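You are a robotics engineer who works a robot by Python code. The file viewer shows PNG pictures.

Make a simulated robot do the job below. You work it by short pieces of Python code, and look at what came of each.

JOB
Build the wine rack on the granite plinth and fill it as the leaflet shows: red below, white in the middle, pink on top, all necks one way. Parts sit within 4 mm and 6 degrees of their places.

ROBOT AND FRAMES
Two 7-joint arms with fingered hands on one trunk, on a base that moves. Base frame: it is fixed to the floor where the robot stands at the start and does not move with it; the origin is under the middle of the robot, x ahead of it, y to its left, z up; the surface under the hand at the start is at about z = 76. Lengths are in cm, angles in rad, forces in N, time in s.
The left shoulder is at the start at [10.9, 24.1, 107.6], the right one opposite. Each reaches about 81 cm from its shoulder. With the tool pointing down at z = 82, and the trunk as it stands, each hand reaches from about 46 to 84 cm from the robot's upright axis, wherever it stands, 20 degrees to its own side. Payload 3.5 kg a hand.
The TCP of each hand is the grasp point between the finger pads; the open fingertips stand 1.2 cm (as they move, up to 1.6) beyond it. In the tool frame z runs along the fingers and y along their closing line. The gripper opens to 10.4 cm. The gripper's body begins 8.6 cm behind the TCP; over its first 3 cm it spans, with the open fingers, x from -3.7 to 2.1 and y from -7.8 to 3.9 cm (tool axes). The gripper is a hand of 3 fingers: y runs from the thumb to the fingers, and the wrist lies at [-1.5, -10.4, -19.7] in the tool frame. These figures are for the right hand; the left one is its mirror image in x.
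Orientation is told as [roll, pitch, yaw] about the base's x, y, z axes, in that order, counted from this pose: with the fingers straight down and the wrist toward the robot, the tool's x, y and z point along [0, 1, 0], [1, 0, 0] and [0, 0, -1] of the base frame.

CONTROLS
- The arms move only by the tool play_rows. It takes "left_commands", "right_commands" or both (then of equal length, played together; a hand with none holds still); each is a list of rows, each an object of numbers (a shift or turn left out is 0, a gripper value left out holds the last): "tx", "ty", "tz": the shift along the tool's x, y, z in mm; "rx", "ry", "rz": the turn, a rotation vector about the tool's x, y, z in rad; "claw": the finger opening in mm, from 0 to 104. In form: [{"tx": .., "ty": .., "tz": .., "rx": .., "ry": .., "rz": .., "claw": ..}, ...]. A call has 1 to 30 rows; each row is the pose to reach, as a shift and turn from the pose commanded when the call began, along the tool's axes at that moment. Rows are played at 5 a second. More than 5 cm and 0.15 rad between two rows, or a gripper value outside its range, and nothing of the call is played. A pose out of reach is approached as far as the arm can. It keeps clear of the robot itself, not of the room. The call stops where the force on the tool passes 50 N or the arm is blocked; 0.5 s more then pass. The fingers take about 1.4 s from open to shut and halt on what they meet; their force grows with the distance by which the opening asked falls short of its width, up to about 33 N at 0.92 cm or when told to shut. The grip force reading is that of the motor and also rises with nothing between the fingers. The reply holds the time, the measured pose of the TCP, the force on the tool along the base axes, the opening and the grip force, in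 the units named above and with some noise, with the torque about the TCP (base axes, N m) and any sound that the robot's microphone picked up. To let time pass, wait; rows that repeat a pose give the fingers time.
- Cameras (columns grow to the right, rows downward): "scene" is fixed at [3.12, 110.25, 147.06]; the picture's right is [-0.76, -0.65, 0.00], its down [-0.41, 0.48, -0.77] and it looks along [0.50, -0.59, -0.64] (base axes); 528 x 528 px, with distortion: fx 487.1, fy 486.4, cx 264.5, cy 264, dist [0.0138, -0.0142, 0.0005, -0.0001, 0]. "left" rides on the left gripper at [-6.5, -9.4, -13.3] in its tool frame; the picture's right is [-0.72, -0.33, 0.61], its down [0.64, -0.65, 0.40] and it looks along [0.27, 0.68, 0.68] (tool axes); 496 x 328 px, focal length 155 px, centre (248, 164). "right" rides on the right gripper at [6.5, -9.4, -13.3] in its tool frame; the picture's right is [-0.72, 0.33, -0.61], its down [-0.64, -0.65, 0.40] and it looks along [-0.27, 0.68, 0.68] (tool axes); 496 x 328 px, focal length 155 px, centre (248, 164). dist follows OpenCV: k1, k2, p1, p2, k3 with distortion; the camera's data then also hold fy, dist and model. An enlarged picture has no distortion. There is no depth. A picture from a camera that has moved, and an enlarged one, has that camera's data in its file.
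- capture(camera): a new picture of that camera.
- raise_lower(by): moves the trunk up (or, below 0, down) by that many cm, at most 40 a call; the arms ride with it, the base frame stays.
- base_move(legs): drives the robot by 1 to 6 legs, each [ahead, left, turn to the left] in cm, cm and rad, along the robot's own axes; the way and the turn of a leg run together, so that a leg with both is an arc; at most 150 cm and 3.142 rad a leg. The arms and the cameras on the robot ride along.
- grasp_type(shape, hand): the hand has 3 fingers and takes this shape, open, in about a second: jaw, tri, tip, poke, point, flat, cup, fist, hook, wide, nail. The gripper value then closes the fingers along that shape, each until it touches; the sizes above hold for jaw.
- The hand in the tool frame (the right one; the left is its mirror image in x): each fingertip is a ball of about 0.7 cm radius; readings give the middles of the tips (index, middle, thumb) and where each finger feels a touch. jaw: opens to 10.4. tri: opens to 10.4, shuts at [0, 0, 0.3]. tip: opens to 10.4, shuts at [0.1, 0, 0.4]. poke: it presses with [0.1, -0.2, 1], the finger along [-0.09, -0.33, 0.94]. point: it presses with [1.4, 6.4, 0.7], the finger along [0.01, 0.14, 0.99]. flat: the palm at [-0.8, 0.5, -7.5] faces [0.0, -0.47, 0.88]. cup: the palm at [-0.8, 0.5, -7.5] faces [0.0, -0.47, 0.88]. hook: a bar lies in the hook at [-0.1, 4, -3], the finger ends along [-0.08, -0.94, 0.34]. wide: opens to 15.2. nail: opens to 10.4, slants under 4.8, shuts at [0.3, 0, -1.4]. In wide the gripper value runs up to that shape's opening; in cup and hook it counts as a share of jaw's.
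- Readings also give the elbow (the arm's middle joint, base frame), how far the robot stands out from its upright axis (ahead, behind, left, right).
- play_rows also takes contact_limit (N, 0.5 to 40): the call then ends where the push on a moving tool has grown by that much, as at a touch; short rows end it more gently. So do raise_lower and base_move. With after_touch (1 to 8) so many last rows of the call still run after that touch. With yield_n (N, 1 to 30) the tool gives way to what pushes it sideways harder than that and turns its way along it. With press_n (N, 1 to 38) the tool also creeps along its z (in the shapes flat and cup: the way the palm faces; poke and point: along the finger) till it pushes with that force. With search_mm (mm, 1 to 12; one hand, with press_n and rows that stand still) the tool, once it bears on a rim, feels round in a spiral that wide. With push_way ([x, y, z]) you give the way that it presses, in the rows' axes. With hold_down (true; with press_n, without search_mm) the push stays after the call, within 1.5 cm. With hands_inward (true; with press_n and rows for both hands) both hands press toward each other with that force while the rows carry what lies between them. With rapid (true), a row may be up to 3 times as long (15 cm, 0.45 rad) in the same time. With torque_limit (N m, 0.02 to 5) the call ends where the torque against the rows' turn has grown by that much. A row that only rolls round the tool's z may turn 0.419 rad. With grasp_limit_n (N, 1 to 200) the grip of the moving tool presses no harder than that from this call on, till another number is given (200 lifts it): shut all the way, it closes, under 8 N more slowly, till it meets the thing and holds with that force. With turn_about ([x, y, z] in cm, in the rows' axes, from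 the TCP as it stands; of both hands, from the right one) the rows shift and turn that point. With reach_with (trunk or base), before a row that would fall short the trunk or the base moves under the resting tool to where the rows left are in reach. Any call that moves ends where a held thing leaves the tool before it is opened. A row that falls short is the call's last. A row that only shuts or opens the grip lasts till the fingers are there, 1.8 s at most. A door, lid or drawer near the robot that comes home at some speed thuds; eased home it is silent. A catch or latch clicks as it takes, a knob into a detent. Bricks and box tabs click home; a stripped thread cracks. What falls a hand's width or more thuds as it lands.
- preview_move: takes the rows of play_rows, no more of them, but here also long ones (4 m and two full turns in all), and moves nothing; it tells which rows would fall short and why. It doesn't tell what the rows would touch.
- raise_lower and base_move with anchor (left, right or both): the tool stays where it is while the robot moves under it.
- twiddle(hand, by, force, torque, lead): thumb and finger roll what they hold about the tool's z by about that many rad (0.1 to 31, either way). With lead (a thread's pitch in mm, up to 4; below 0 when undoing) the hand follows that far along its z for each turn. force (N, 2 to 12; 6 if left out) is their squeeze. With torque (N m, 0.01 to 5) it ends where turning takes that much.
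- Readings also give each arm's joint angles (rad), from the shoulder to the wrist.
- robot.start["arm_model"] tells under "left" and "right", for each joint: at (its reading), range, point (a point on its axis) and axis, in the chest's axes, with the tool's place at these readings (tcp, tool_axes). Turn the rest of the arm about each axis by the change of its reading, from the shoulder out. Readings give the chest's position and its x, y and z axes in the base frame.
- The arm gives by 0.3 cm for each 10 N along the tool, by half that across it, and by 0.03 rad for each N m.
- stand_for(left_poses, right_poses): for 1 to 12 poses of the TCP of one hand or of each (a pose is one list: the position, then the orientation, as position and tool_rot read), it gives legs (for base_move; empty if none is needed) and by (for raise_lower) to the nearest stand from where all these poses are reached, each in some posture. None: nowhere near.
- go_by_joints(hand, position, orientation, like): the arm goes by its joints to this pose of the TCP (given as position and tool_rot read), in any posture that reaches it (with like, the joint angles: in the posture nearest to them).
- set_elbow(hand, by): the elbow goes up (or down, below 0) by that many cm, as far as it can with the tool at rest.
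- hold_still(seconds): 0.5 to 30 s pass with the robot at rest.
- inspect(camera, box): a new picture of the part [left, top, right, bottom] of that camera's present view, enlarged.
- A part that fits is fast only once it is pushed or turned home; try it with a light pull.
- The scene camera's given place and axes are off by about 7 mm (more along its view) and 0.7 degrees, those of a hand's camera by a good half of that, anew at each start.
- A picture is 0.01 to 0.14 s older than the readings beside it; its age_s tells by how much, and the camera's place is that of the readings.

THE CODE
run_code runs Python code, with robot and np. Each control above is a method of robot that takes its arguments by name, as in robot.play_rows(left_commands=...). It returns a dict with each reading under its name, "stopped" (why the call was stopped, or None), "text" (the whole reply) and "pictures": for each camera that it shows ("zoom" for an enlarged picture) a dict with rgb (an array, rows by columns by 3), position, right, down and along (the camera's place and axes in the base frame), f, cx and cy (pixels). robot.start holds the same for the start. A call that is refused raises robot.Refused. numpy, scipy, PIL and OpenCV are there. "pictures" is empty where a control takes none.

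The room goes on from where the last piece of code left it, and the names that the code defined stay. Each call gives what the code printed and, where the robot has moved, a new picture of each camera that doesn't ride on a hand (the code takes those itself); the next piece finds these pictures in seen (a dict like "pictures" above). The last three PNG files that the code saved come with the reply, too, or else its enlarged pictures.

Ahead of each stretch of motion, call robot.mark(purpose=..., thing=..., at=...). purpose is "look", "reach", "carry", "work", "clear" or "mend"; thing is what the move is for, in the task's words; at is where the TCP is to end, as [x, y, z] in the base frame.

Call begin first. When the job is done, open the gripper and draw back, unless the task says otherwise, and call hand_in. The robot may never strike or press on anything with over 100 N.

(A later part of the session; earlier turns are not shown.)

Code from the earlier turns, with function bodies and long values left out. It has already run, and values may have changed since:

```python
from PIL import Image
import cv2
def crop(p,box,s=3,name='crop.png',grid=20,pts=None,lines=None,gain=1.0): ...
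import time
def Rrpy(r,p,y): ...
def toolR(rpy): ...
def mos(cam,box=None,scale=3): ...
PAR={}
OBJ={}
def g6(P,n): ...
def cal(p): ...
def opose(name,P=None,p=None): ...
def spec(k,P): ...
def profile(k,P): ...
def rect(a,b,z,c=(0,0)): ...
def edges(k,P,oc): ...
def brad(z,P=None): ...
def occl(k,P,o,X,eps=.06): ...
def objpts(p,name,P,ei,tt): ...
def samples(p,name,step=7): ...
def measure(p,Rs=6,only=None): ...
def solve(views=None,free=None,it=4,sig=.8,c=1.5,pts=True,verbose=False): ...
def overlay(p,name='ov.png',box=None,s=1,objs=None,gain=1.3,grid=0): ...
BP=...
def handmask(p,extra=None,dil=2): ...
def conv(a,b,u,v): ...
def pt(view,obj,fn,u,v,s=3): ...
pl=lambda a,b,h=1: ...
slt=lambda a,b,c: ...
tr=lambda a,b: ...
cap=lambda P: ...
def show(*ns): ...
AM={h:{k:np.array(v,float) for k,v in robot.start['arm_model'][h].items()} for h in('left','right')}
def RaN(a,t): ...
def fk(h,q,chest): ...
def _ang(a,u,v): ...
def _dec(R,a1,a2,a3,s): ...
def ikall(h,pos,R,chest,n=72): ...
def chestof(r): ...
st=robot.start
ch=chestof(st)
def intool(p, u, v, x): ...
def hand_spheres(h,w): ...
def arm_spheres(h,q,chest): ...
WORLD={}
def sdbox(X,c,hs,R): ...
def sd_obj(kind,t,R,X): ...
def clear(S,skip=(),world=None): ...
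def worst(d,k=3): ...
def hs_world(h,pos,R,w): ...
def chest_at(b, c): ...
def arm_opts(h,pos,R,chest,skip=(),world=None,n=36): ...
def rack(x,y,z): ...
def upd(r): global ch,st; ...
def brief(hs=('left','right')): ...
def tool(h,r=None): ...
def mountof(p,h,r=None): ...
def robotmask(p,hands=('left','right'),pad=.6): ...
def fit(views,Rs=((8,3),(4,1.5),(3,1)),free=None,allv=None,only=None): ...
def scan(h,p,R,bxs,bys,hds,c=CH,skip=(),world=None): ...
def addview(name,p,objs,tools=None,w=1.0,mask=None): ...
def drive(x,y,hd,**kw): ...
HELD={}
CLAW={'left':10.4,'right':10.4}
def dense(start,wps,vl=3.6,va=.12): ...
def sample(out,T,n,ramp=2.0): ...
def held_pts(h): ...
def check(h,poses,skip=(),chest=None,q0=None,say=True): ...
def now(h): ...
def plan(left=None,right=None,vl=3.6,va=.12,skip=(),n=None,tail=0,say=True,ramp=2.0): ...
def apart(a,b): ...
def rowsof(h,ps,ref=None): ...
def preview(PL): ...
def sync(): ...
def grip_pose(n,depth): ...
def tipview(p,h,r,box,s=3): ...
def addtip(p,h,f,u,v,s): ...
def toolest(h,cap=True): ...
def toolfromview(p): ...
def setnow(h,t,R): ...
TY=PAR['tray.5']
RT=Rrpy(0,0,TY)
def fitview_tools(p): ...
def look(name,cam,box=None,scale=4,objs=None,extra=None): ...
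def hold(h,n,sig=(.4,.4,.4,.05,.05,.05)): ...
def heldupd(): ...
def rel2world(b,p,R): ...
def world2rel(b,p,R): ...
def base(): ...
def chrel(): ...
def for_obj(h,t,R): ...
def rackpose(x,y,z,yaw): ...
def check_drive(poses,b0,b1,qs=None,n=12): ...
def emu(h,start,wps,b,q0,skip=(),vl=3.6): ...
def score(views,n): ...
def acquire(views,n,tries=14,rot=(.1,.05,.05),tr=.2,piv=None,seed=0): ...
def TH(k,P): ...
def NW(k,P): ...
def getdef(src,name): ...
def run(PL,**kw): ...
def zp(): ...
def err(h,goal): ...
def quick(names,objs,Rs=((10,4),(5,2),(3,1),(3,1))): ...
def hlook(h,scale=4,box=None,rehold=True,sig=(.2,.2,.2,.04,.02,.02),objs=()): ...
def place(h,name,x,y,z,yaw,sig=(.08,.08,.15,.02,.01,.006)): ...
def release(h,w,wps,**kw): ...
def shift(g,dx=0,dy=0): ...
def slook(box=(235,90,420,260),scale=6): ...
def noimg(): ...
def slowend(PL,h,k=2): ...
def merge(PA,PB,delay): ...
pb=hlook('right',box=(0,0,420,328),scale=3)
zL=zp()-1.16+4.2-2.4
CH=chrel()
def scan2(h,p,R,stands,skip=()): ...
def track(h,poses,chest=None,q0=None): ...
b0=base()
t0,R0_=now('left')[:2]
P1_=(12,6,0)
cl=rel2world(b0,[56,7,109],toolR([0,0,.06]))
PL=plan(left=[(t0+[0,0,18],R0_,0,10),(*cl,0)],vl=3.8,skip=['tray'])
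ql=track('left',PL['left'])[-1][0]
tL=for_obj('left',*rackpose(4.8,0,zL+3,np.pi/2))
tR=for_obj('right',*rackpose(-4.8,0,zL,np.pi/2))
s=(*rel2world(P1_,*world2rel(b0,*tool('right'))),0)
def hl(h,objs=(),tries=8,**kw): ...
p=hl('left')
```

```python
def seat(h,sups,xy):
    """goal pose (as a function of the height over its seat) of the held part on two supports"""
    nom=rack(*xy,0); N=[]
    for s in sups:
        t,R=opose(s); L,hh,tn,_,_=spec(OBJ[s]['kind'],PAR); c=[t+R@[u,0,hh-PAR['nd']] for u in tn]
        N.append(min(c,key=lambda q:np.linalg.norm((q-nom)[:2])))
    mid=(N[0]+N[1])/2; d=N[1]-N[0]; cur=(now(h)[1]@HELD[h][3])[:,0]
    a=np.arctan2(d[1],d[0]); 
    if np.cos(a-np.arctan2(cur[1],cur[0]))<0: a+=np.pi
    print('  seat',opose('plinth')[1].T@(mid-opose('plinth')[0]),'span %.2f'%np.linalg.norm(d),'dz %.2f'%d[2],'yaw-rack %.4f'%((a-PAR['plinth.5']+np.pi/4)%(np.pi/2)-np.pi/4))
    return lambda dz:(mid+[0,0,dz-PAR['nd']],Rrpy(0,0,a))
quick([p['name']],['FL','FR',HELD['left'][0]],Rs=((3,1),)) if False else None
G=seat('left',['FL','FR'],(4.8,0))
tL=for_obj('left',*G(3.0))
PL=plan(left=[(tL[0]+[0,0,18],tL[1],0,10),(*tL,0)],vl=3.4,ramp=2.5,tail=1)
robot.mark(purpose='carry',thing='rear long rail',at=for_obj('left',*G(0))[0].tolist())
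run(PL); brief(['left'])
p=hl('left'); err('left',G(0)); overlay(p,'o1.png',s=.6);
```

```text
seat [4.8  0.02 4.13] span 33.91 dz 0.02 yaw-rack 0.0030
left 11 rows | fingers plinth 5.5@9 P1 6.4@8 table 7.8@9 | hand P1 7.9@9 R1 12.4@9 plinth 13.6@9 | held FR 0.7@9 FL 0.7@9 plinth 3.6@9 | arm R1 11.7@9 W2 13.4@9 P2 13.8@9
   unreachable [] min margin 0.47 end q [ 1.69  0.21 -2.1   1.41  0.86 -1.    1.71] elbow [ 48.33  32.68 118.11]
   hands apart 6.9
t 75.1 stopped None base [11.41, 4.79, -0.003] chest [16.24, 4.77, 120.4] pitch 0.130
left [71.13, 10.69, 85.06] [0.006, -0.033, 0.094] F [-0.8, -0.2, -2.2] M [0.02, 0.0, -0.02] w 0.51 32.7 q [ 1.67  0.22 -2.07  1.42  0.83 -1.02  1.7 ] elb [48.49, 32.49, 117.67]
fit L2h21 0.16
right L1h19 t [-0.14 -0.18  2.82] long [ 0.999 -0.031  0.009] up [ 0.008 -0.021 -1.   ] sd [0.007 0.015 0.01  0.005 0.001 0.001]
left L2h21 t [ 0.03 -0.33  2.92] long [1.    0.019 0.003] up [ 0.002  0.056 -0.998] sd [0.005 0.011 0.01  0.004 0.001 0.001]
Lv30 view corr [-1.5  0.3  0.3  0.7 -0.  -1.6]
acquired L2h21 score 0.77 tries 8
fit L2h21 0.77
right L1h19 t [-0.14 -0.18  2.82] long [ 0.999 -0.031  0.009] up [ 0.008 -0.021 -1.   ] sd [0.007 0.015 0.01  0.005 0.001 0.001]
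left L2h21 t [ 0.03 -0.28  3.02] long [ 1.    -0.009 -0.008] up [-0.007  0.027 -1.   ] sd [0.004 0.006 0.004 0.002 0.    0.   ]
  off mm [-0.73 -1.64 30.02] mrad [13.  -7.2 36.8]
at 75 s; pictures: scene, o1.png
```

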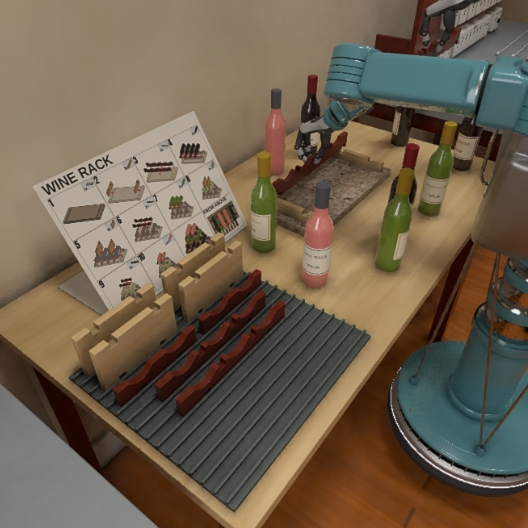

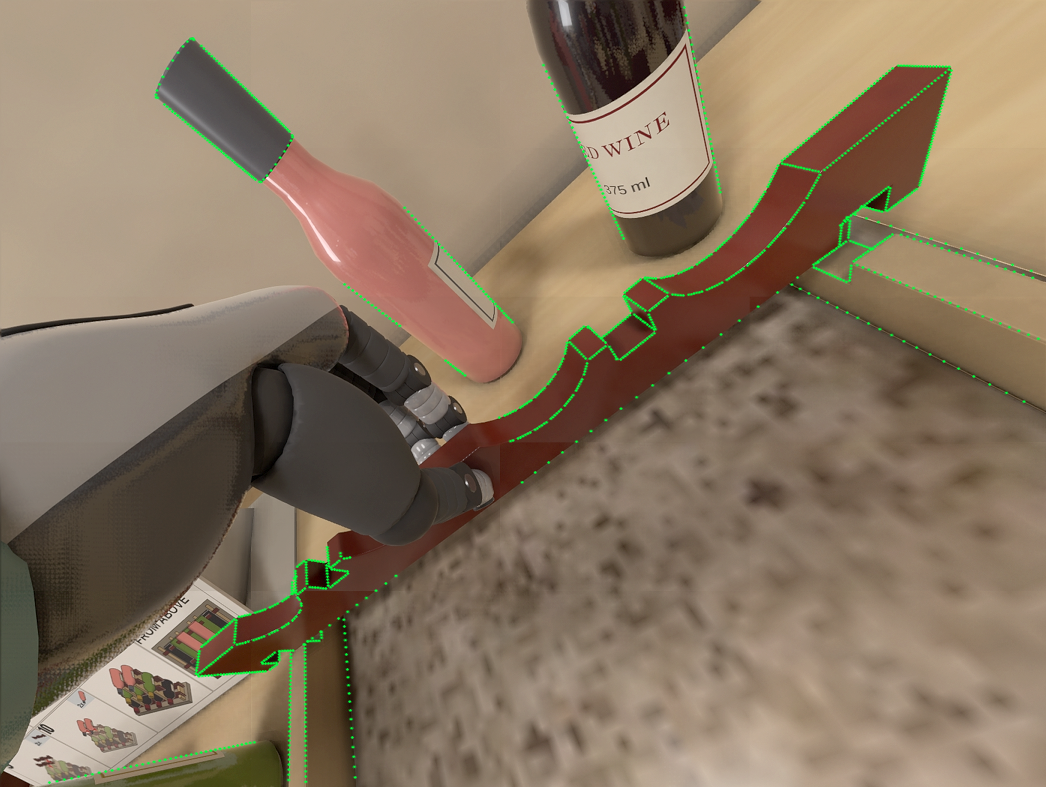

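```python
def hl(h,objs=(),tries=8,**kw):
    import io,contextlib
    with contextlib.redirect_stdout(io.StringIO()):
        p=hlook(h,box=((60,0,496,328) if h=='left' else (0,0,436,328)),objs=objs,**kw); n=HELD[h][0] if h in HELD else None
        if n and score([p['name']],n)<.72:
            acquire([p['name']],n,tries=tries,rot=(.05,.04,.04),tr=.15); quick([p['name']],[n]+list(objs),Rs=((4,1.5),(3,1),(3,1))); setnow(h,*toolfromview(p)); heldupd()
    if n:
        _,k,t,R=HELD[h]; print(p['name'],n,'score %.2f'%score([p['name']],n),'t',t,'x',np.array2string(R[:,0],precision=3),'z',np.array2string(R[:,2],precision=3)); measure(p,3)
    print('  view corr',np.round(g6(PAR,'v'+p['name'])*[10,10,10,1e3,1e3,1e3],1)); return p
ps=[(*for_obj('left',*G(z)),0) for z in (2.9,2.75,2.55,2.25,1.9,1.5,1.15,.8,.4,.05,-.2)]
r=run({'left':ps},contact_limit=4); brief(['left'])
p=hl('left'); err('left',G(0)); overlay(p,'o1.png',box=(250,50,1744,1200),s=.7);
```

```text
stopped in row 9 (left hand) : the force on the tool changed by as much as was asked; the commanded pose now lies on the row's line, as far along as the tool got
STOPPED stopped in row 9 (left hand): the force on the tool changed by as much as was asked; the commanded pose now lies on the row's line, as far along as the tool got
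t 77.4 stopped stopped in row 9 (left hand): the force on the tool changed by as much as was asked; the commanded pose now lies on the row's line, as far along as the tool got base [11.41, 4.79, -0.003] chest [16.23, 4.74, 120.39] pitch 0.130
left [71.34, 11.13, 83.25] [-0.011, -0.024, 0.062] F [0.7, -0.4, -0.1] M [0.0, -0.01, 0.03] w 0.53 32.9 q [ 1.63  0.24 -2.07  1.39  0.8  -0.96  1.67] elb [48.06, 33.27, 116.43]
Lv31 L2h22 score 0.74 t [-0.01 -0.25  3.02] x [ 1.     0.017 -0.011] z [-0.011 -0.012 -1.   ]
  view corr [ 0.3  0.3 -0.1  0.2 -0.  -2.2]
  off mm [ 1.39  0.52 12.72] mrad [ -2.3 -35.8 -23. ]
at 77 s; pictures: scene, o1.png
```

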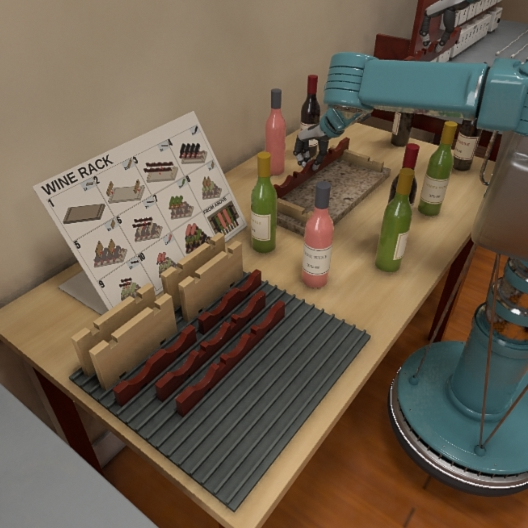

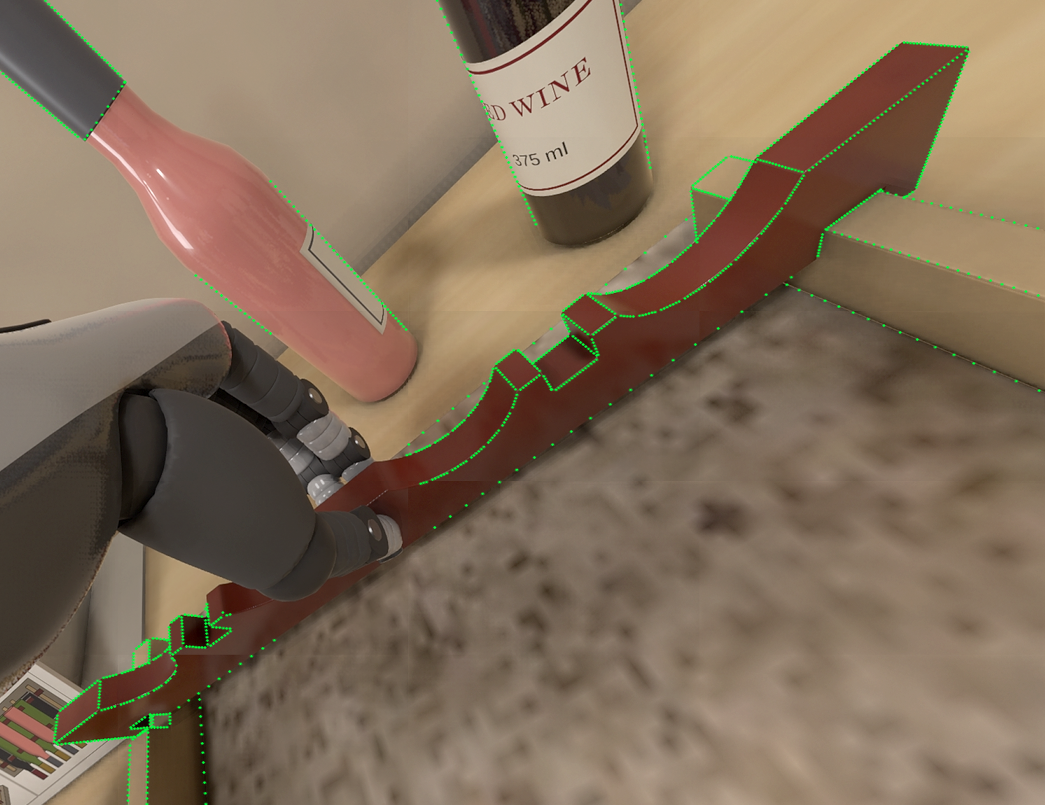

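```python
def ends(h,G,a):
    e,r=err(h,G(0)); d=opose('plinth')[1].T@G(0)[1][:,0]
    for s in(1,-1): print('   end',np.round(s*d*a,1),'off mm',np.round(e+np.cross(r/1000,s*d*a*10),1))
ps=[(*for_obj('left',*G(z)),0) for z in (1.38,1.35,1.15,.85,.5,.15,-.1,-.2)]
r=run({'left':ps},contact_limit=4); brief(['left'])
p=hl('left'); ends('left',G,17); overlay(p,'o1.png',box=(250,50,1744,1200),s=.6);
```

```text
stopped in row 5 (left hand) : the force on the tool changed by as much as was asked; the commanded pose now lies on the row's line, as far along as the tool got
STOPPED stopped in row 5 (left hand): the force on the tool changed by as much as was asked; the commanded pose now lies on the row's line, as far along as the tool got
t 79.0 stopped stopped in row 5 (left hand): the force on the tool changed by as much as was asked; the commanded pose now lies on the row's line, as far along as the tool got base [11.41, 4.79, -0.003] chest [16.23, 4.74, 120.39] pitch 0.130
left [71.34, 11.1, 83.23] [-0.003, 0.008, 0.086] F [-0.7, -0.4, 0.9] M [0.07, 0.03, 0.01] w 0.47 33.0 q [ 1.62  0.22 -2.05  1.35  0.86 -0.97  1.64] elb [48.14, 32.64, 116.38]
Lv32 L2h23 score 0.74 t [-0.01 -0.28  3.02] x [ 0.999  0.033 -0.005] z [-0.005 -0.003 -1.   ]
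  view corr [ 0.3  1.1 -0.7  0.   0.7 -1.7]
  off mm [ 0.27  0.53 12.48] mrad [ -0.1   3.  -15.7]
   end [-0.1 17.   0. ] off mm [ 2.9  0.5 12.5]
   end [  0.1 -17.   -0. ] off mm [-2.4  0.5 12.5]
at 79 s; pictures: scene, o1.png
```

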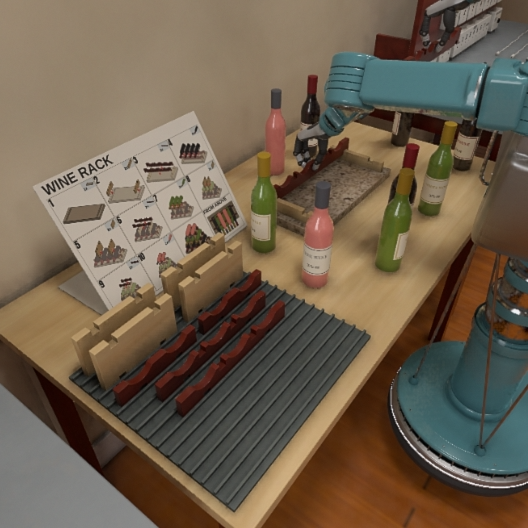

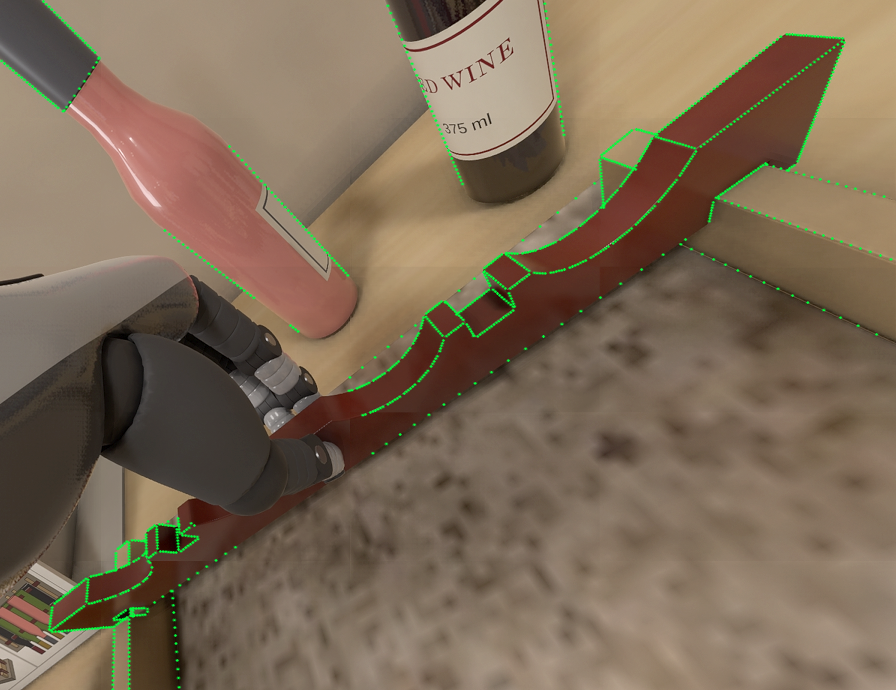

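```python
def gp(h,G,dz,dx=0,dy=0,yaw=0,roll=0,pitch=0):
    """tool row for the held part at an offset (mm, rad, rack axes) from its seat"""
    t,R=G(dz/10); Rp=opose('plinth')[1]
    return (*for_obj(h,t+Rp@[dx/10,dy/10,0],Rp@Rrpy(roll,pitch,yaw)@Rp.T@R),0)
ps=[gp('left',G,z,dx,.3,yw) for dx,z,yw in [(-1,11.3,.005),(-2.2,10.7,.015),(-3.2,10.2,.02),(-2,9.6,.02),(-.5,9,.02),(.8,8.4,.02),(1.4,7.6,.015),(.6,6,.01),(0,3,.005),(0,0,0),(0,-2,0)]]
r=run({'left':ps},contact_limit=12); brief(['left'])
p=hl('left'); ends('left',G,17); overlay(p,'o1.png',box=(250,50,1744,1200),s=.6);
```

```text
t 81.5 stopped None base [11.41, 4.79, -0.003] chest [16.2, 4.74, 120.41] pitch 0.130
left [71.27, 10.96, 82.1] [-0.006, 0.008, 0.101] F [0.5, -0.5, 5.5] M [0.04, 0.03, 0.05] w 0.47 32.8 q [ 1.59  0.22 -2.05  1.32  0.84 -0.97  1.65] elb [48.46, 32.45, 115.43]
Lv33 L2h24 score 0.71 t [ 0.01 -0.29  3.  ] x [ 0.999  0.033 -0.007] z [-0.007 -0.003 -1.   ]
  view corr [ 0.   0.8  0.6  2.3  0.1 -2.2]
  off mm [-0.26  0.61  0.49] mrad [-1.1  2.8  0.2]
   end [-0.1 17.   0. ] off mm [-0.3  0.6  0.3]
   end [  0.1 -17.   -0. ] off mm [-0.2  0.6  0.7]
at 81 s; pictures: scene, o1.png
```

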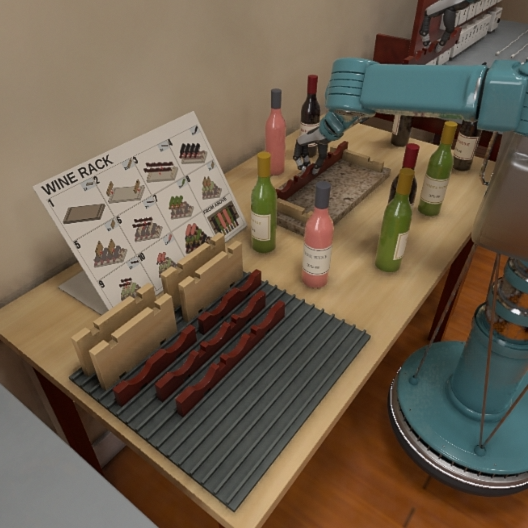

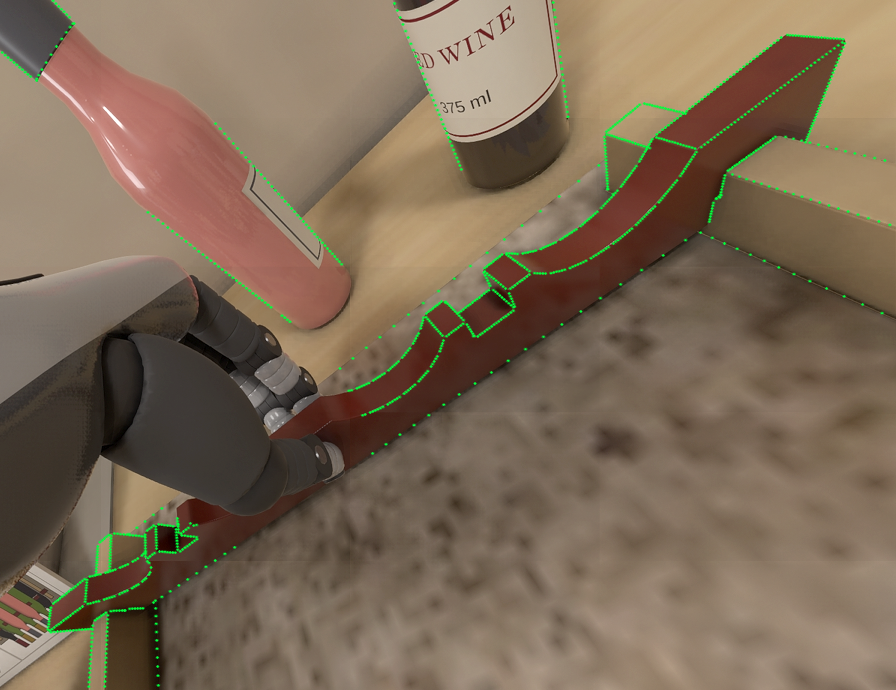

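```python
def place_here(h,name,sig=(.06,.06,.06,.01,.005,.005)):
    t,R=now(h)[:2]; nm,k,th,Rh=HELD[h]; tp,Rp=opose('plinth'); q=Rp.T@(t+R@th-tp); Rr=Rp.T@R@Rh
    if k!='B': Rr=Rrpy(0,0,np.round(np.arctan2(Rr[1,0],Rr[0,0])/(np.pi/2))*np.pi/2)
    place(h,name,q[0],q[1],q[2]+PAR['zt'],Rr,sig); print('  placed',name,q)
place_here('left','LB')
t0,R0_=now('left')[:2]; b0=base()
pb=hl('right')
G=seat('right',['FL','FR'],(-4.8,0)); tR=for_obj('right',*G(3.0))
park=rel2world(b0,[47,30,108],toolR([0,0,-.1]))
PA=release('left',3.0,[(t0+[0,0,26],R0_,3.0,12),(*park,3.0)],vl=4)
PB=plan(right=[(tR[0]+[0,0,24.5],tR[1],0,9),(*tR,0)],vl=3.6,ramp=2.5,tail=1)
PL=merge(PA,PB,8); preview(PL); noimg()
```

```text
placed LB [4.78 0.08 2.97]
Rv34 L1h25 score 0.77 t [-0.09 -0.16  2.85] x [ 1.    -0.03  -0.005] z [-0.006 -0.028 -1.   ]
  view corr [-0.5 -0.3 -0.4  0.9 -1.7  0.4]
  seat [-4.8   0.01  4.13] span 33.92 dz 0.03 yaw-rack 0.0030
left 14 rows | fingers LB 0.5@0 plinth 4.1@0 P1 5.7@0 | hand P1 7.2@0 LB 7.4@0 plinth 12.1@0 | arm R1 11.7@0 P2 12.3@0 W2 12.5@0
   unreachable [] min margin 0.33 end q [ 2.26  1.29 -1.93  2.18  1.33 -1.19  0.86] elbow [ 28.5   56.88 125.21]
   hands apart 7.5
right 19 rows | fingers plinth 5.3@17 LB 6.2@17 table 7.5@17 | hand R1 6.3@17 W3 8.4@17 LB 10.5@17 | held FR 0.7@17 FL 0.7@17 plinth 3.6@17 | arm W3 6.8@17 R1 6.9@17 R4 10.0@17
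   unreachable [] min margin 0.32 end q [ 1.46  0.04 -1.8   1.49  0.71 -1.31  1.63] elbow [ 47.26 -17.92 112.42]
   hands apart -6.4
   merged 27 rows; apart 5.1@18
   preview: ['every row is in reach']
at 81 s; pictures: scene, none.png
```

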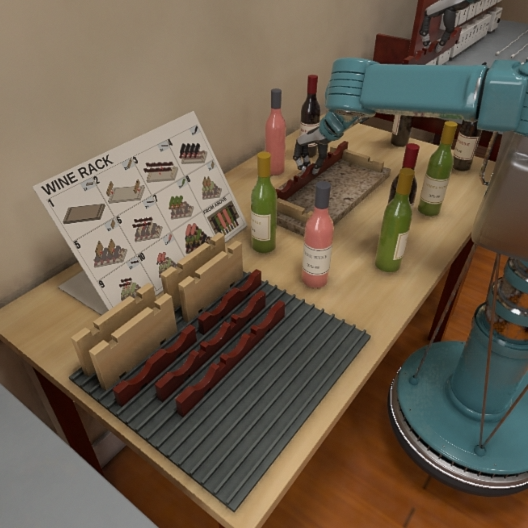

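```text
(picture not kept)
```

```python
robot.mark(purpose='clear',thing='rear long rail',at=park[0].tolist())
run({h:PL[h][:8] for h in ['left']}) if False else None
robot.mark(purpose='carry',thing='front long rail',at=for_obj('right',*G(0))[0].tolist())
run(PL); brief()
p=hl('right',objs=['FL','FR','LB']); show('FL','FR','LB'); G=seat('right',['FL','FR'],(-4.8,0)); ends('right',G,17); overlay(p,'o1.png',s=.55);
```

```text
t 88.4 stopped None base [11.41, 4.79, -0.003] chest [16.24, 4.75, 120.4] pitch 0.130
left [58.69, 34.43, 107.63] [0.004, 0.001, -0.107] F [0.3, -0.4, -0.3] M [0.0, -0.01, -0.02] w 2.86 0.1 q [ 2.19  1.28 -1.85  2.18  1.31 -1.2   0.86] elb [28.99, 56.95, 124.96]
right [61.65, 10.23, 84.68] [-0.005, 0.024, 0.04] F [-0.3, 0.0, -1.8] M [0.03, -0.01, 0.02] w 0.83 14.2 q [ 1.46  0.04 -1.8   1.5   0.7  -1.31  1.63] elb [47.22, -18.03, 112.39]
Rv35 L1h26 score 0.69 t [-0.03 -0.19  2.82] x [ 1.    -0.023 -0.008] z [-0.009 -0.025 -1.   ]
  view corr [ 0.3  0.1  0.3 -2.5 -1.   0.7]

 FL [-0.04 17.07  1.2 ] [0.003  0.0015 0.0008] sd [0.019 0.028 0.026 0.005 0.002 0.001]
 FR [  0.02 -16.99   1.17] [-0.0015  0.0021 -0.0011] sd [0.025 0.069 0.056 0.011 0.004 0.005]
 LB [4.77 0.09 2.98] [ 0.0007 -0.0043  0.0016] sd [0.017 0.012 0.017 0.001 0.003 0.001]
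  seat [-4.81  0.04  4.14] span 34.04 dz -0.03 yaw-rack 0.0018
  off mm [-0.62 -0.48 29.49] mrad [ 1.3  1.8 -1.6]
   end [-0. 17.  0.] off mm [-0.3 -0.5 29.7]
   end [  0. -17.  -0.] off mm [-0.9 -0.5 29.3]
at 88 s; pictures: scene, o1.png
```

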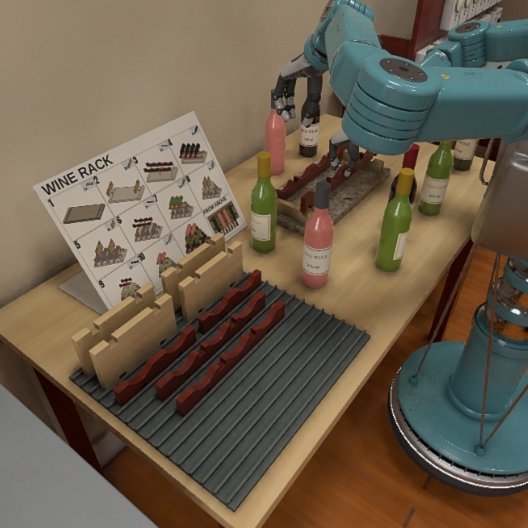

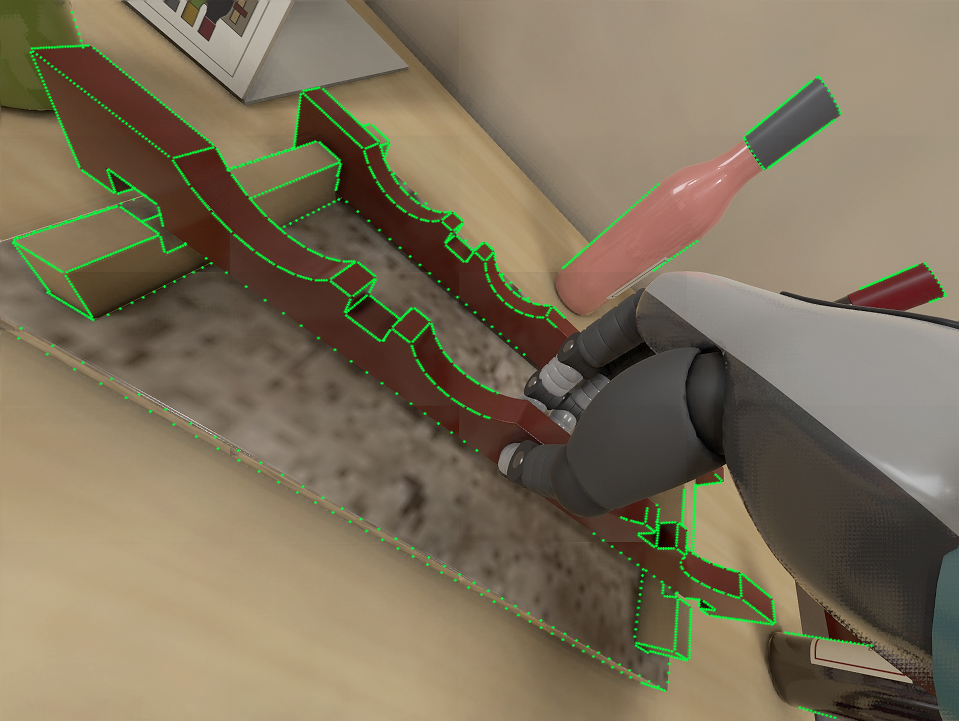

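```python
def insert(h,G,z0,lim=5,zs=None,**kw):
    zs=zs or [z0-1.5,z0-3.5,23,19,15,12,9,5,1.5,-1,-2]
    r=run({h:[gp(h,G,z,**kw) for z in zs]},contact_limit=lim); print(h,'F',st[h+'_contact_force'],'M',st[h+'_moment'],'elb',st[h+'_elbow'],'t',st['clock']); return r
def run(PL,**kw):
    n=len(list(PL.values())[0]); refs={h:now(h)[:2] for h in PL}; k=int(np.ceil(n/30)); cuts=np.linspace(0,n,k+1).round().astype(int)
    for a,b in zip(cuts,cuts[1:]):
        r=upd(robot.play_rows(**{h+'_commands':rowsof(h,ps[a:b],refs[h]) for h,ps in PL.items()},**kw))
        for h,ps in PL.items(): CLAW[h]=ps[b-1][2]; refs[h]=ps[b-1][:2]
        for k_ in r:
            if k_ not in robot.start and not k_.startswith(('left_','right_','stopped')) and 'joints allow' not in k_: print('  ',k_,':',r[k_])
        if r['stopped']: print('STOPPED',r['stopped'][:110]); break
    return r
insert('right',G,29.5)
p=hl('right'); ends('right',G,17); overlay(p,'o1.png',s=.5);
```

```text
STOPPED stopped in row 10 (right hand): the force on the tool changed by as much as was asked; the commanded pose now 
right F [-0.6, -0.1, 0.0] M [0.07, 0.04, -0.02] elb [47.01, -18.06, 110.76] t 90.9
Rv36 L1h27 score 0.66 t [ 0.04 -0.24  2.81] x [ 0.999 -0.025 -0.039] z [-0.039 -0.022 -0.999]
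  view corr [-0.2 -0.4 -0.6 -1.4 -1.1 -0.2]
  off mm [0.34 0.79 6.79] mrad [32.9  1.8 -1.2]
   end [-0. 17.  0.] off mm [ 0.5  0.8 12.4]
   end [  0. -17.  -0.] off mm [0.1 0.8 1.2]
at 91 s; pictures: scene, o1.png
```

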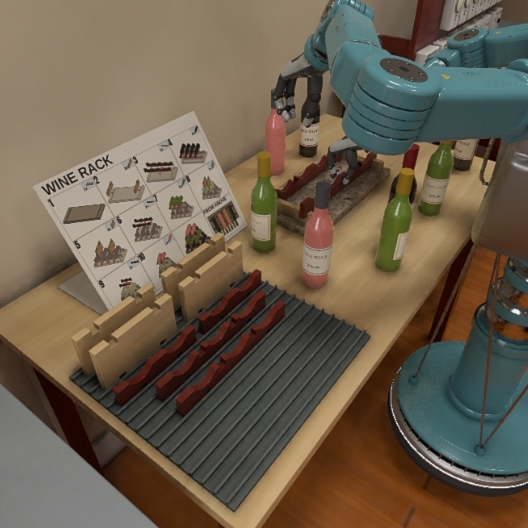

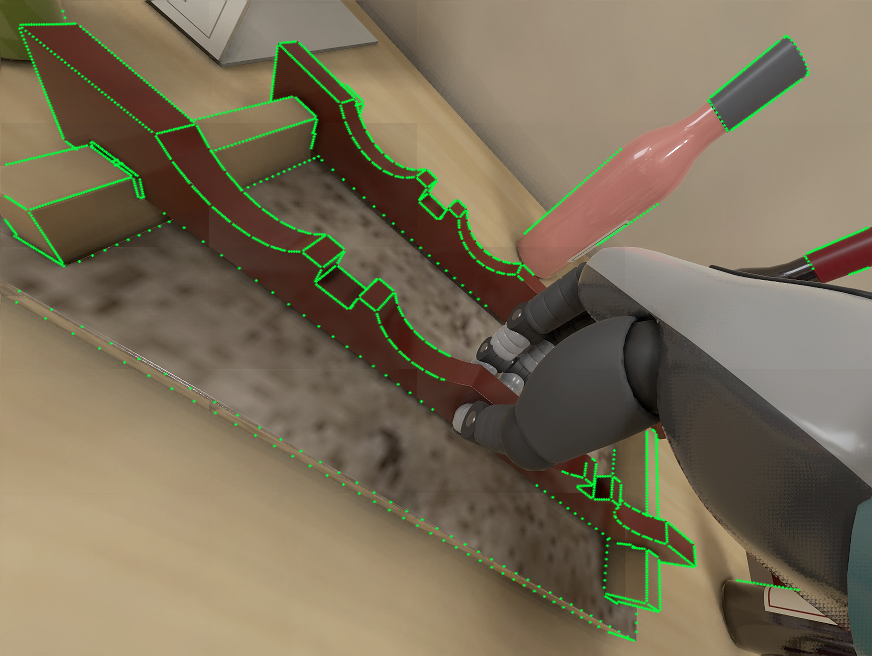

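```python
q=mos('right',(20,45,102,120),6); Image.fromarray(cv2.resize(crop(q,(0,0,492,450),1,None,grid=0,gain=1.6),None,fx=1.8,fy=1.8,interpolation=cv2.INTER_CUBIC)).save('o1.png')
```

```text
at 91 s; pictures: o1.png
```

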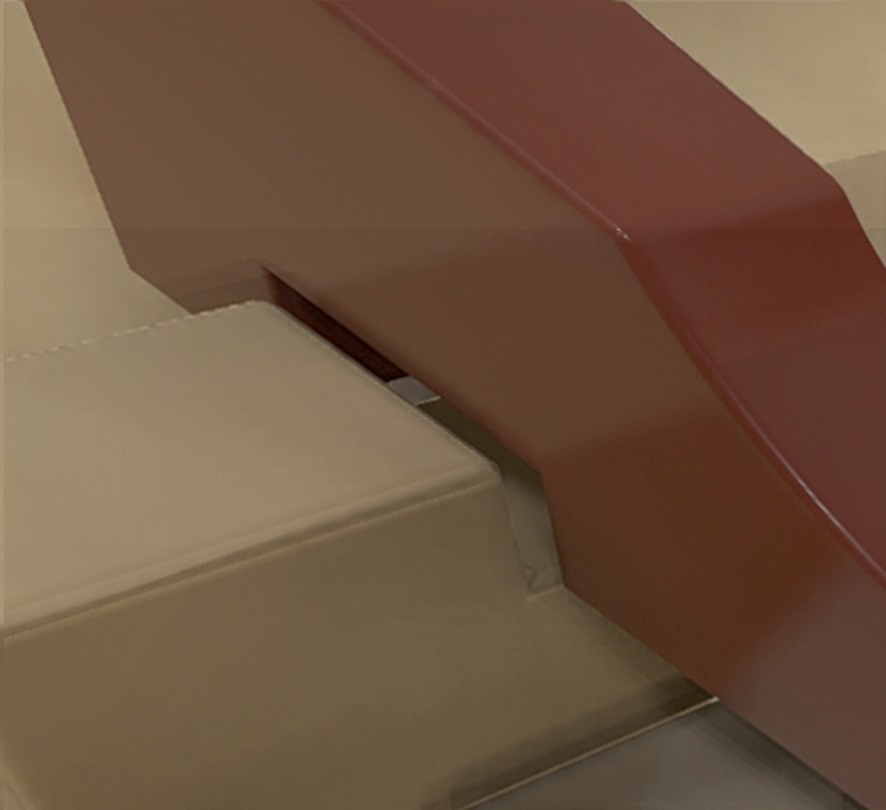

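```python
ps=[gp('right',G,z,dx,dy,0,roll) for dx,dy,z,roll in [(-.2,0,6.2,.028),(-.7,-.7,5.3,.022),(-.8,-.8,4,.015),(-.4,-.4,2,.008),(-.2,0,0,0),(0,0,-1.5,0),(0,0,-2,0)]]
r=run({'right':ps},contact_limit=10); brief(['right'])
p=hl('right'); ends('right',G,17); overlay(p,'o1.png',s=.5);
```

```text
t 92.6 stopped None base [11.41, 4.79, -0.003] chest [16.19, 4.75, 120.42] pitch 0.130
right [61.68, 10.43, 81.85] [-0.04, 0.023, 0.036] F [-1.2, -0.9, 7.0] M [0.0, 0.07, -0.01] w 0.77 13.9 q [ 1.4  -0.   -1.83  1.41  0.66 -1.29  1.62] elb [47.0, -16.62, 110.61]
Rv37 L1h28 score 0.64 t [ 0.   -0.22  2.77] x [ 0.999 -0.029 -0.039] z [-0.04  -0.018 -0.999]
  view corr [-0.9 -0.4 -1.3  0.  -0.8  0.8]
  off mm [-0.17  0.33  0.77] mrad [0.5 5.5 1.6]
   end [-0. 17.  0.] off mm [-0.4  0.3  0.9]
   end [  0. -17.  -0.] off mm [0.1 0.3 0.7]
at 93 s; pictures: scene, o1.png
```

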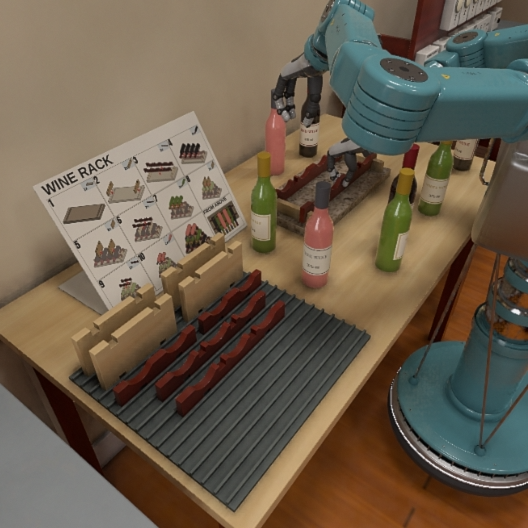

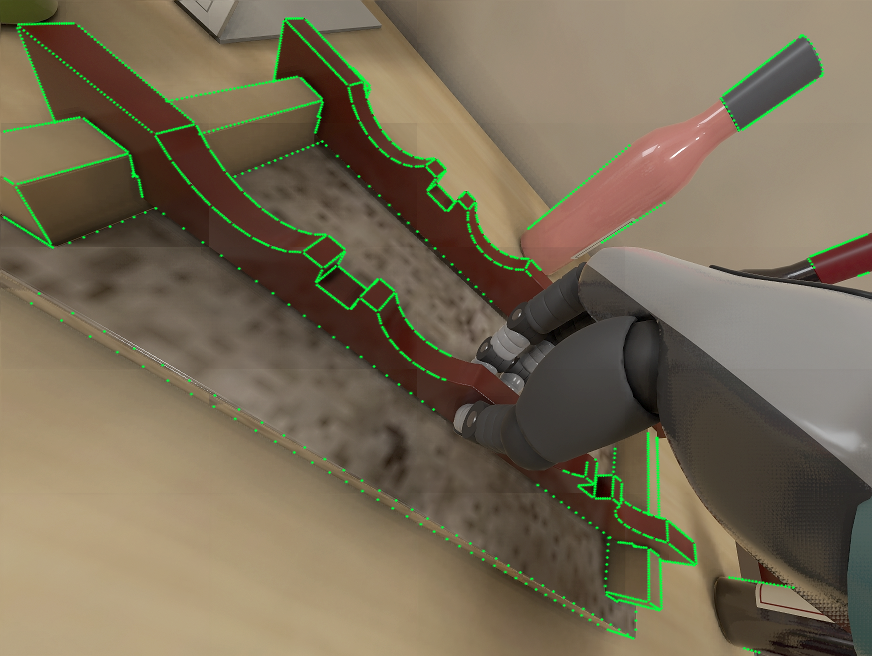

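```python
place_here('right','LF')
lib5=r'''
ZH=np.array([0,0,1.])
def pick_pose(h,n,psi,al,zg=9.7):
    t=opose(n)[0]; hh=np.array([np.cos(psi),np.sin(psi),0]); z=np.cos(al)*hh-np.sin(al)*ZH; x=np.cos(al)*ZH+np.sin(al)*hh
    if h=='left': x=-x
    return t+[0,0,zg],np.stack([x,np.cross(z,x),z],1)
def zaxis(level): return zp()-1.15+4.2-2.4+4.2-1.5+2.88+(level-1)*9.2
def place_pose(h,y,level,al,zg=9.7,dz=0):
    Rp=opose('plinth')[1]; z=np.array([np.sin(al),0,-np.cos(al)]); x=np.array([-np.cos(al),0,-np.sin(al)])*(1 if h=='right' else -1)
    return rack(7.25-zg,y,zaxis(level)+dz),Rp@np.stack([x,np.cross(z,x),z],1)
def torso_sd(S,b):
    Rb=Rrpy(0,0,b[2]); return (sdbox(S[...,:3],np.array([b[0],b[1],0])+Rb@[1.5,0,113],np.array([10,10,20]),Rb)-4-S[...,3]).min(-1)
def quality(h,p,R,b,c,skip=(),world=None):
    Q,E,mg,cl=arm_opts(h,p,R,chest_at(b,c),skip,world,n=36)
    if not len(Q): return -9,None
    W=np.asarray(p)+R@[-1.5 if h=='right' else 1.5,-10.4,-19.7]
    X=np.stack([E*(1-t)+W*t for t in(0,.33,.66,1)],1); ts=torso_sd(np.concatenate([X,np.full(X.shape[:2]+(1,),5.3)],2),b)
    ex=np.minimum(1,(Q[:,3]-.25)/.5)
    s=np.minimum.reduce([np.minimum(mg/.4,1.2),cl/6,ts/4,ex*1.2]); i=s.argmax()
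    return s[i]+.03*min((s>.6).sum(),7),(Q[i],E[i],mg[i],cl[i])
def stand_ok(b,world=None):
    Rb=Rrpy(0,0,b[2]); pts=[]
    for n,(k,t,R) in (WORLD if world is None else world).items():
        if k=='B': pts+=[[*(t+R[:,2]*z),r] for z,r in((14,2.9),(23,1.5))]
    edge=(np.array(b[:2])-[27.9,0])@RT[:2,0]
    return min(torso_sd(np.array(pts),b),-edge-11,np.hypot(b[0]-35,b[1]+32)-28,np.hypot(b[0]-27,b[1]-86)-28)
def search(h,n,y,level,world,als=(.52,.75),psis=None,stands=None,c=None,top=6):
    c=c or chrel(); res=[]; sg=1 if h=='right' else -1
    stands=[b for b in stands if stand_ok(b,world)>2]
    for al in als:
        pp,Rp=place_pose(h,y,level,al); S,nf=hs_world(h,pp,Rp,6.5); w2={k:v for k,v in world.items() if k!=n}
        hp=min(clear(S[nf:],(),w2).values()); qp={b:quality(h,pp,Rp,b,c,(),w2)[0] for b in stands}
        for psi in (psis if psis is not None else sg*np.radians(np.arange(-15,136,15))):
            p,R=pick_pose(h,n,psi,al); S,nf=hs_world(h,p,R,9); hc=min(clear(S,[n],world).values())
            if hc<1.5: continue
            for b in stands:
                if qp[b]<.5: continue
                q,inf=quality(h,p,R,b,c,(),world); q=min(q,torso_sd(S,b)/4)
                if q>.4: res.append((min(q,qp[b],.5+hc/8,.5+hp/8),q,qp[b],hc,hp,round(np.degrees(psi)),al,b,inf))
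    res.sort(key=lambda r:-r[0]-.1*r[1]-.1*r[2])
    print(h,n,'-> y',y,len(res))
    for r in res[:top]: print('   %.2f pick %.2f place %.2f hand %.1f/%.1f psi %d al %.2f'%r[:7],r[7],np.round(r[8][0],1),np.round(r[8][1]))
    return res
def lying(y,level):
    Rp=opose('plinth')[1]; return ('B',rack(7.25,y,zaxis(level)),Rp@Rrpy(0,-np.pi/2,0))
'''
open('lib5.py','w').write(lib5); exec(lib5)
sync(); W0={k:v for k,v in WORLD.items() if k[0] not in 'UMS' and k!='tray'}
for k in BP: print(k,opose(k)[0][:2],end=' ')
print(zaxis(1))
ST=[(x,y,hd) for x in(-4,4,11) for y in(-16,-6,5,16,27,38) for hd in(-.4,0,.4)]
t=time.time()
r1=search('right','R4',4.25,1,W0,stands=ST,top=4); r2=search('right','R3',-4.25,1,W0,stands=ST,top=4); r3=search('right','R2',-12.75,1,{k:v for k,v in W0.items() if k not in('R3','R4')},stands=ST,top=4)
r4=search('right','R1',12.75,1,W0,stands=ST,top=4); r5=search('left','R1',12.75,1,W0,stands=ST,top=4); r6=search('left','R1',4.25,1,W0,stands=ST,top=4); print(time.time()-t); noimg()
```

```text
placed LF [-4.83  0.07  3.  ]
R1 [41.91 15.74] R2 [84.08 -5.53] R3 [ 66.1  -30.88] R4 [ 44.37 -28.67] W1 [63.3  39.56] W2 [37.56 26.36] W3 [40.76 -0.54] P1 [84.86  9.7 ] P2 [46.96 41.39] 84.65192509330257
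right R4 -> y 4.25 274
   1.39 pick 1.41 place 1.41 hand 7.8/7.1 psi 75 al 0.52 (4, 5, 0.4) [-0.6  0.2  1.1  1.8  1.8 -1.1 -0.1] [  6. -28.  97.]
   1.39 pick 1.41 place 1.41 hand 7.8/7.1 psi 75 al 0.52 (11, 5, 0) [-0.7  0.7  0.5  1.9  2.  -0.7 -0.2] [  3. -39. 102.]
   1.39 pick 1.41 place 1.41 hand 7.8/7.1 psi 90 al 0.52 (4, -6, 0.4) [-0.6  0.2  0.8  2.   1.7 -1.1 -0.1] [  7. -40.  97.]
   1.39 pick 1.41 place 1.41 hand 7.8/7.1 psi 90 al 0.52 (4, 5, 0.4) [-0.7  0.4  0.9  1.7  2.  -1.2 -0.3] [  9. -35. 100.]
right R3 -> y -4.25 183
   1.40 pick 1.41 place 1.41 hand 7.8/7.2 psi 75 al 0.52 (-4, -6, 0.4) [ 1.1  1.3 -1.7  1.2 -2.2 -0.4 -1.3] [ 31. -48. 113.]
   1.40 pick 1.41 place 1.41 hand 7.8/7.2 psi 75 al 0.52 (4, 5, 0) [ 0.8  0.8 -0.7  0.9  2.3 -0.7 -0.3] [ 26. -40. 104.]
   1.40 pick 1.40 place 1.41 hand 7.8/7.2 psi 90 al 0.52 (-4, -6, 0.4) [ 0.5  0.9 -0.3  0.7  2.3 -0.9 -0.4] [ 30. -43. 104.]
   1.38 pick 1.41 place 1.38 hand 7.8/7.2 psi 75 al 0.52 (4, -6, 0.4) [ 0.4  1.5 -1.1  1.5 -1.9 -0.4 -1.7] [ 34. -52. 115.]
right R2 -> y -12.75 167
   1.34 pick 1.41 place 1.41 hand 6.8/6.7 psi 30 al 0.75 (4, -6, 0.4) [ 1.1  0.3 -1.   0.9 -0.1 -1.1  2.5] [ 45. -22. 104.]
   1.34 pick 1.41 place 1.41 hand 6.8/6.7 psi 30 al 0.75 (4, 5, 0.4) [ 1.   0.7 -1.1  1.1  0.  -1.   2.5] [ 45. -22. 105.]
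   1.34 pick 1.41 place 1.41 hand 6.8/6.7 psi 30 al 0.75 (4, 16, 0.4) [ 0.9  0.9 -1.1  1.2  0.1 -0.9  2.5] [ 43. -18. 107.]
   1.34 pick 1.41 place 1.41 hand 6.8/6.7 psi 30 al 0.75 (11, 5, 0) [ 1.2  0.2 -1.3  0.9  0.1 -1.   2.5] [ 44. -21. 105.]
right R1 -> y 12.75 82
   1.02 pick 1.05 place 1.13 hand 4.2/6.7 psi 60 al 0.75 (-4, 38, 0) [ 0.7  1.2 -1.3  2.2 -0.2 -0.7  2.5] [ 10. -13. 109.]
   0.92 pick 1.31 place 1.22 hand 3.3/7.4 psi 60 al 0.52 (-4, 38, 0) [ 0.   1.  -0.6  2.1 -0.4 -0.4  2.5] [  3. -11. 103.]
   0.92 pick 1.41 place 1.03 hand 3.3/7.4 psi 60 al 0.52 (4, 38, -0.4) [ 0.7  0.9 -1.4  2.  -0.4 -0.4  2.5] [  4. -12. 103.]
   0.92 pick 1.14 place 1.05 hand 3.3/7.4 psi 60 al 0.52 (-4, 5, 0.4) [ 0.3  0.5 -1.1  2.1 -0.7 -1.3  2.5] [ 22. -22.  93.]
left R1 -> y 12.75 4
   0.67 pick 0.76 place 0.67 hand 1.9/4.3 psi 15 al 0.52 (-4, -16, -0.4) [-0.4 -0.   0.2  2.2 -1.  -1.3  2.5] [ 0.  8. 92.]
   0.60 pick 0.80 place 0.60 hand 1.9/4.3 psi 15 al 0.52 (4, -16, 0) [-0.2  0.4 -0.5  2.2 -1.  -1.7  2.7] [ 5. 18. 92.]
   0.57 pick 0.68 place 0.57 hand 1.9/4.3 psi 15 al 0.52 (-4, -6, -0.4) [-0.2  0.1 -0.3  2.1 -1.2 -1.7  2.6] [ 6. 19. 91.]
   0.44 pick 0.44 place 0.72 hand 1.9/4.3 psi 15 al 0.52 (-4, -6, 0) [ 0.2  0.1 -0.7  1.8 -1.  -1.8  2.7] [ 7. 20. 90.]
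left R1 -> y 4.25 11
   0.74 pick 1.17 place 1.10 hand 1.9/7.4 psi 15 al 0.52 (-4, -16, 0) [-0.   0.1 -0.3  2.  -1.1 -1.5  2.5] [ 1. 10. 90.]
   0.72 pick 0.80 place 0.72 hand 1.9/7.4 psi 15 al 0.52 (4, -16, 0) [-0.2  0.4 -0.5  2.2 -1.  -1.7  2.7] [ 5. 18. 92.]
   0.68 pick 0.68 place 0.93 hand 1.9/7.4 psi 15 al 0.52 (-4, -6, -0.4) [-0.2  0.1 -0.3  2.1 -1.2 -1.7  2.6] [ 6. 19. 91.]
   0.69 pick 0.76 place 0.69 hand 1.9/7.4 psi 15 al 0.52 (-4, -16, -0.4) [-0.4 -0.   0.2  2.2 -1.  -1.3  2.5] [ 0.  8. 92.]
14.696282386779785
at 93 s; pictures: none.png
```

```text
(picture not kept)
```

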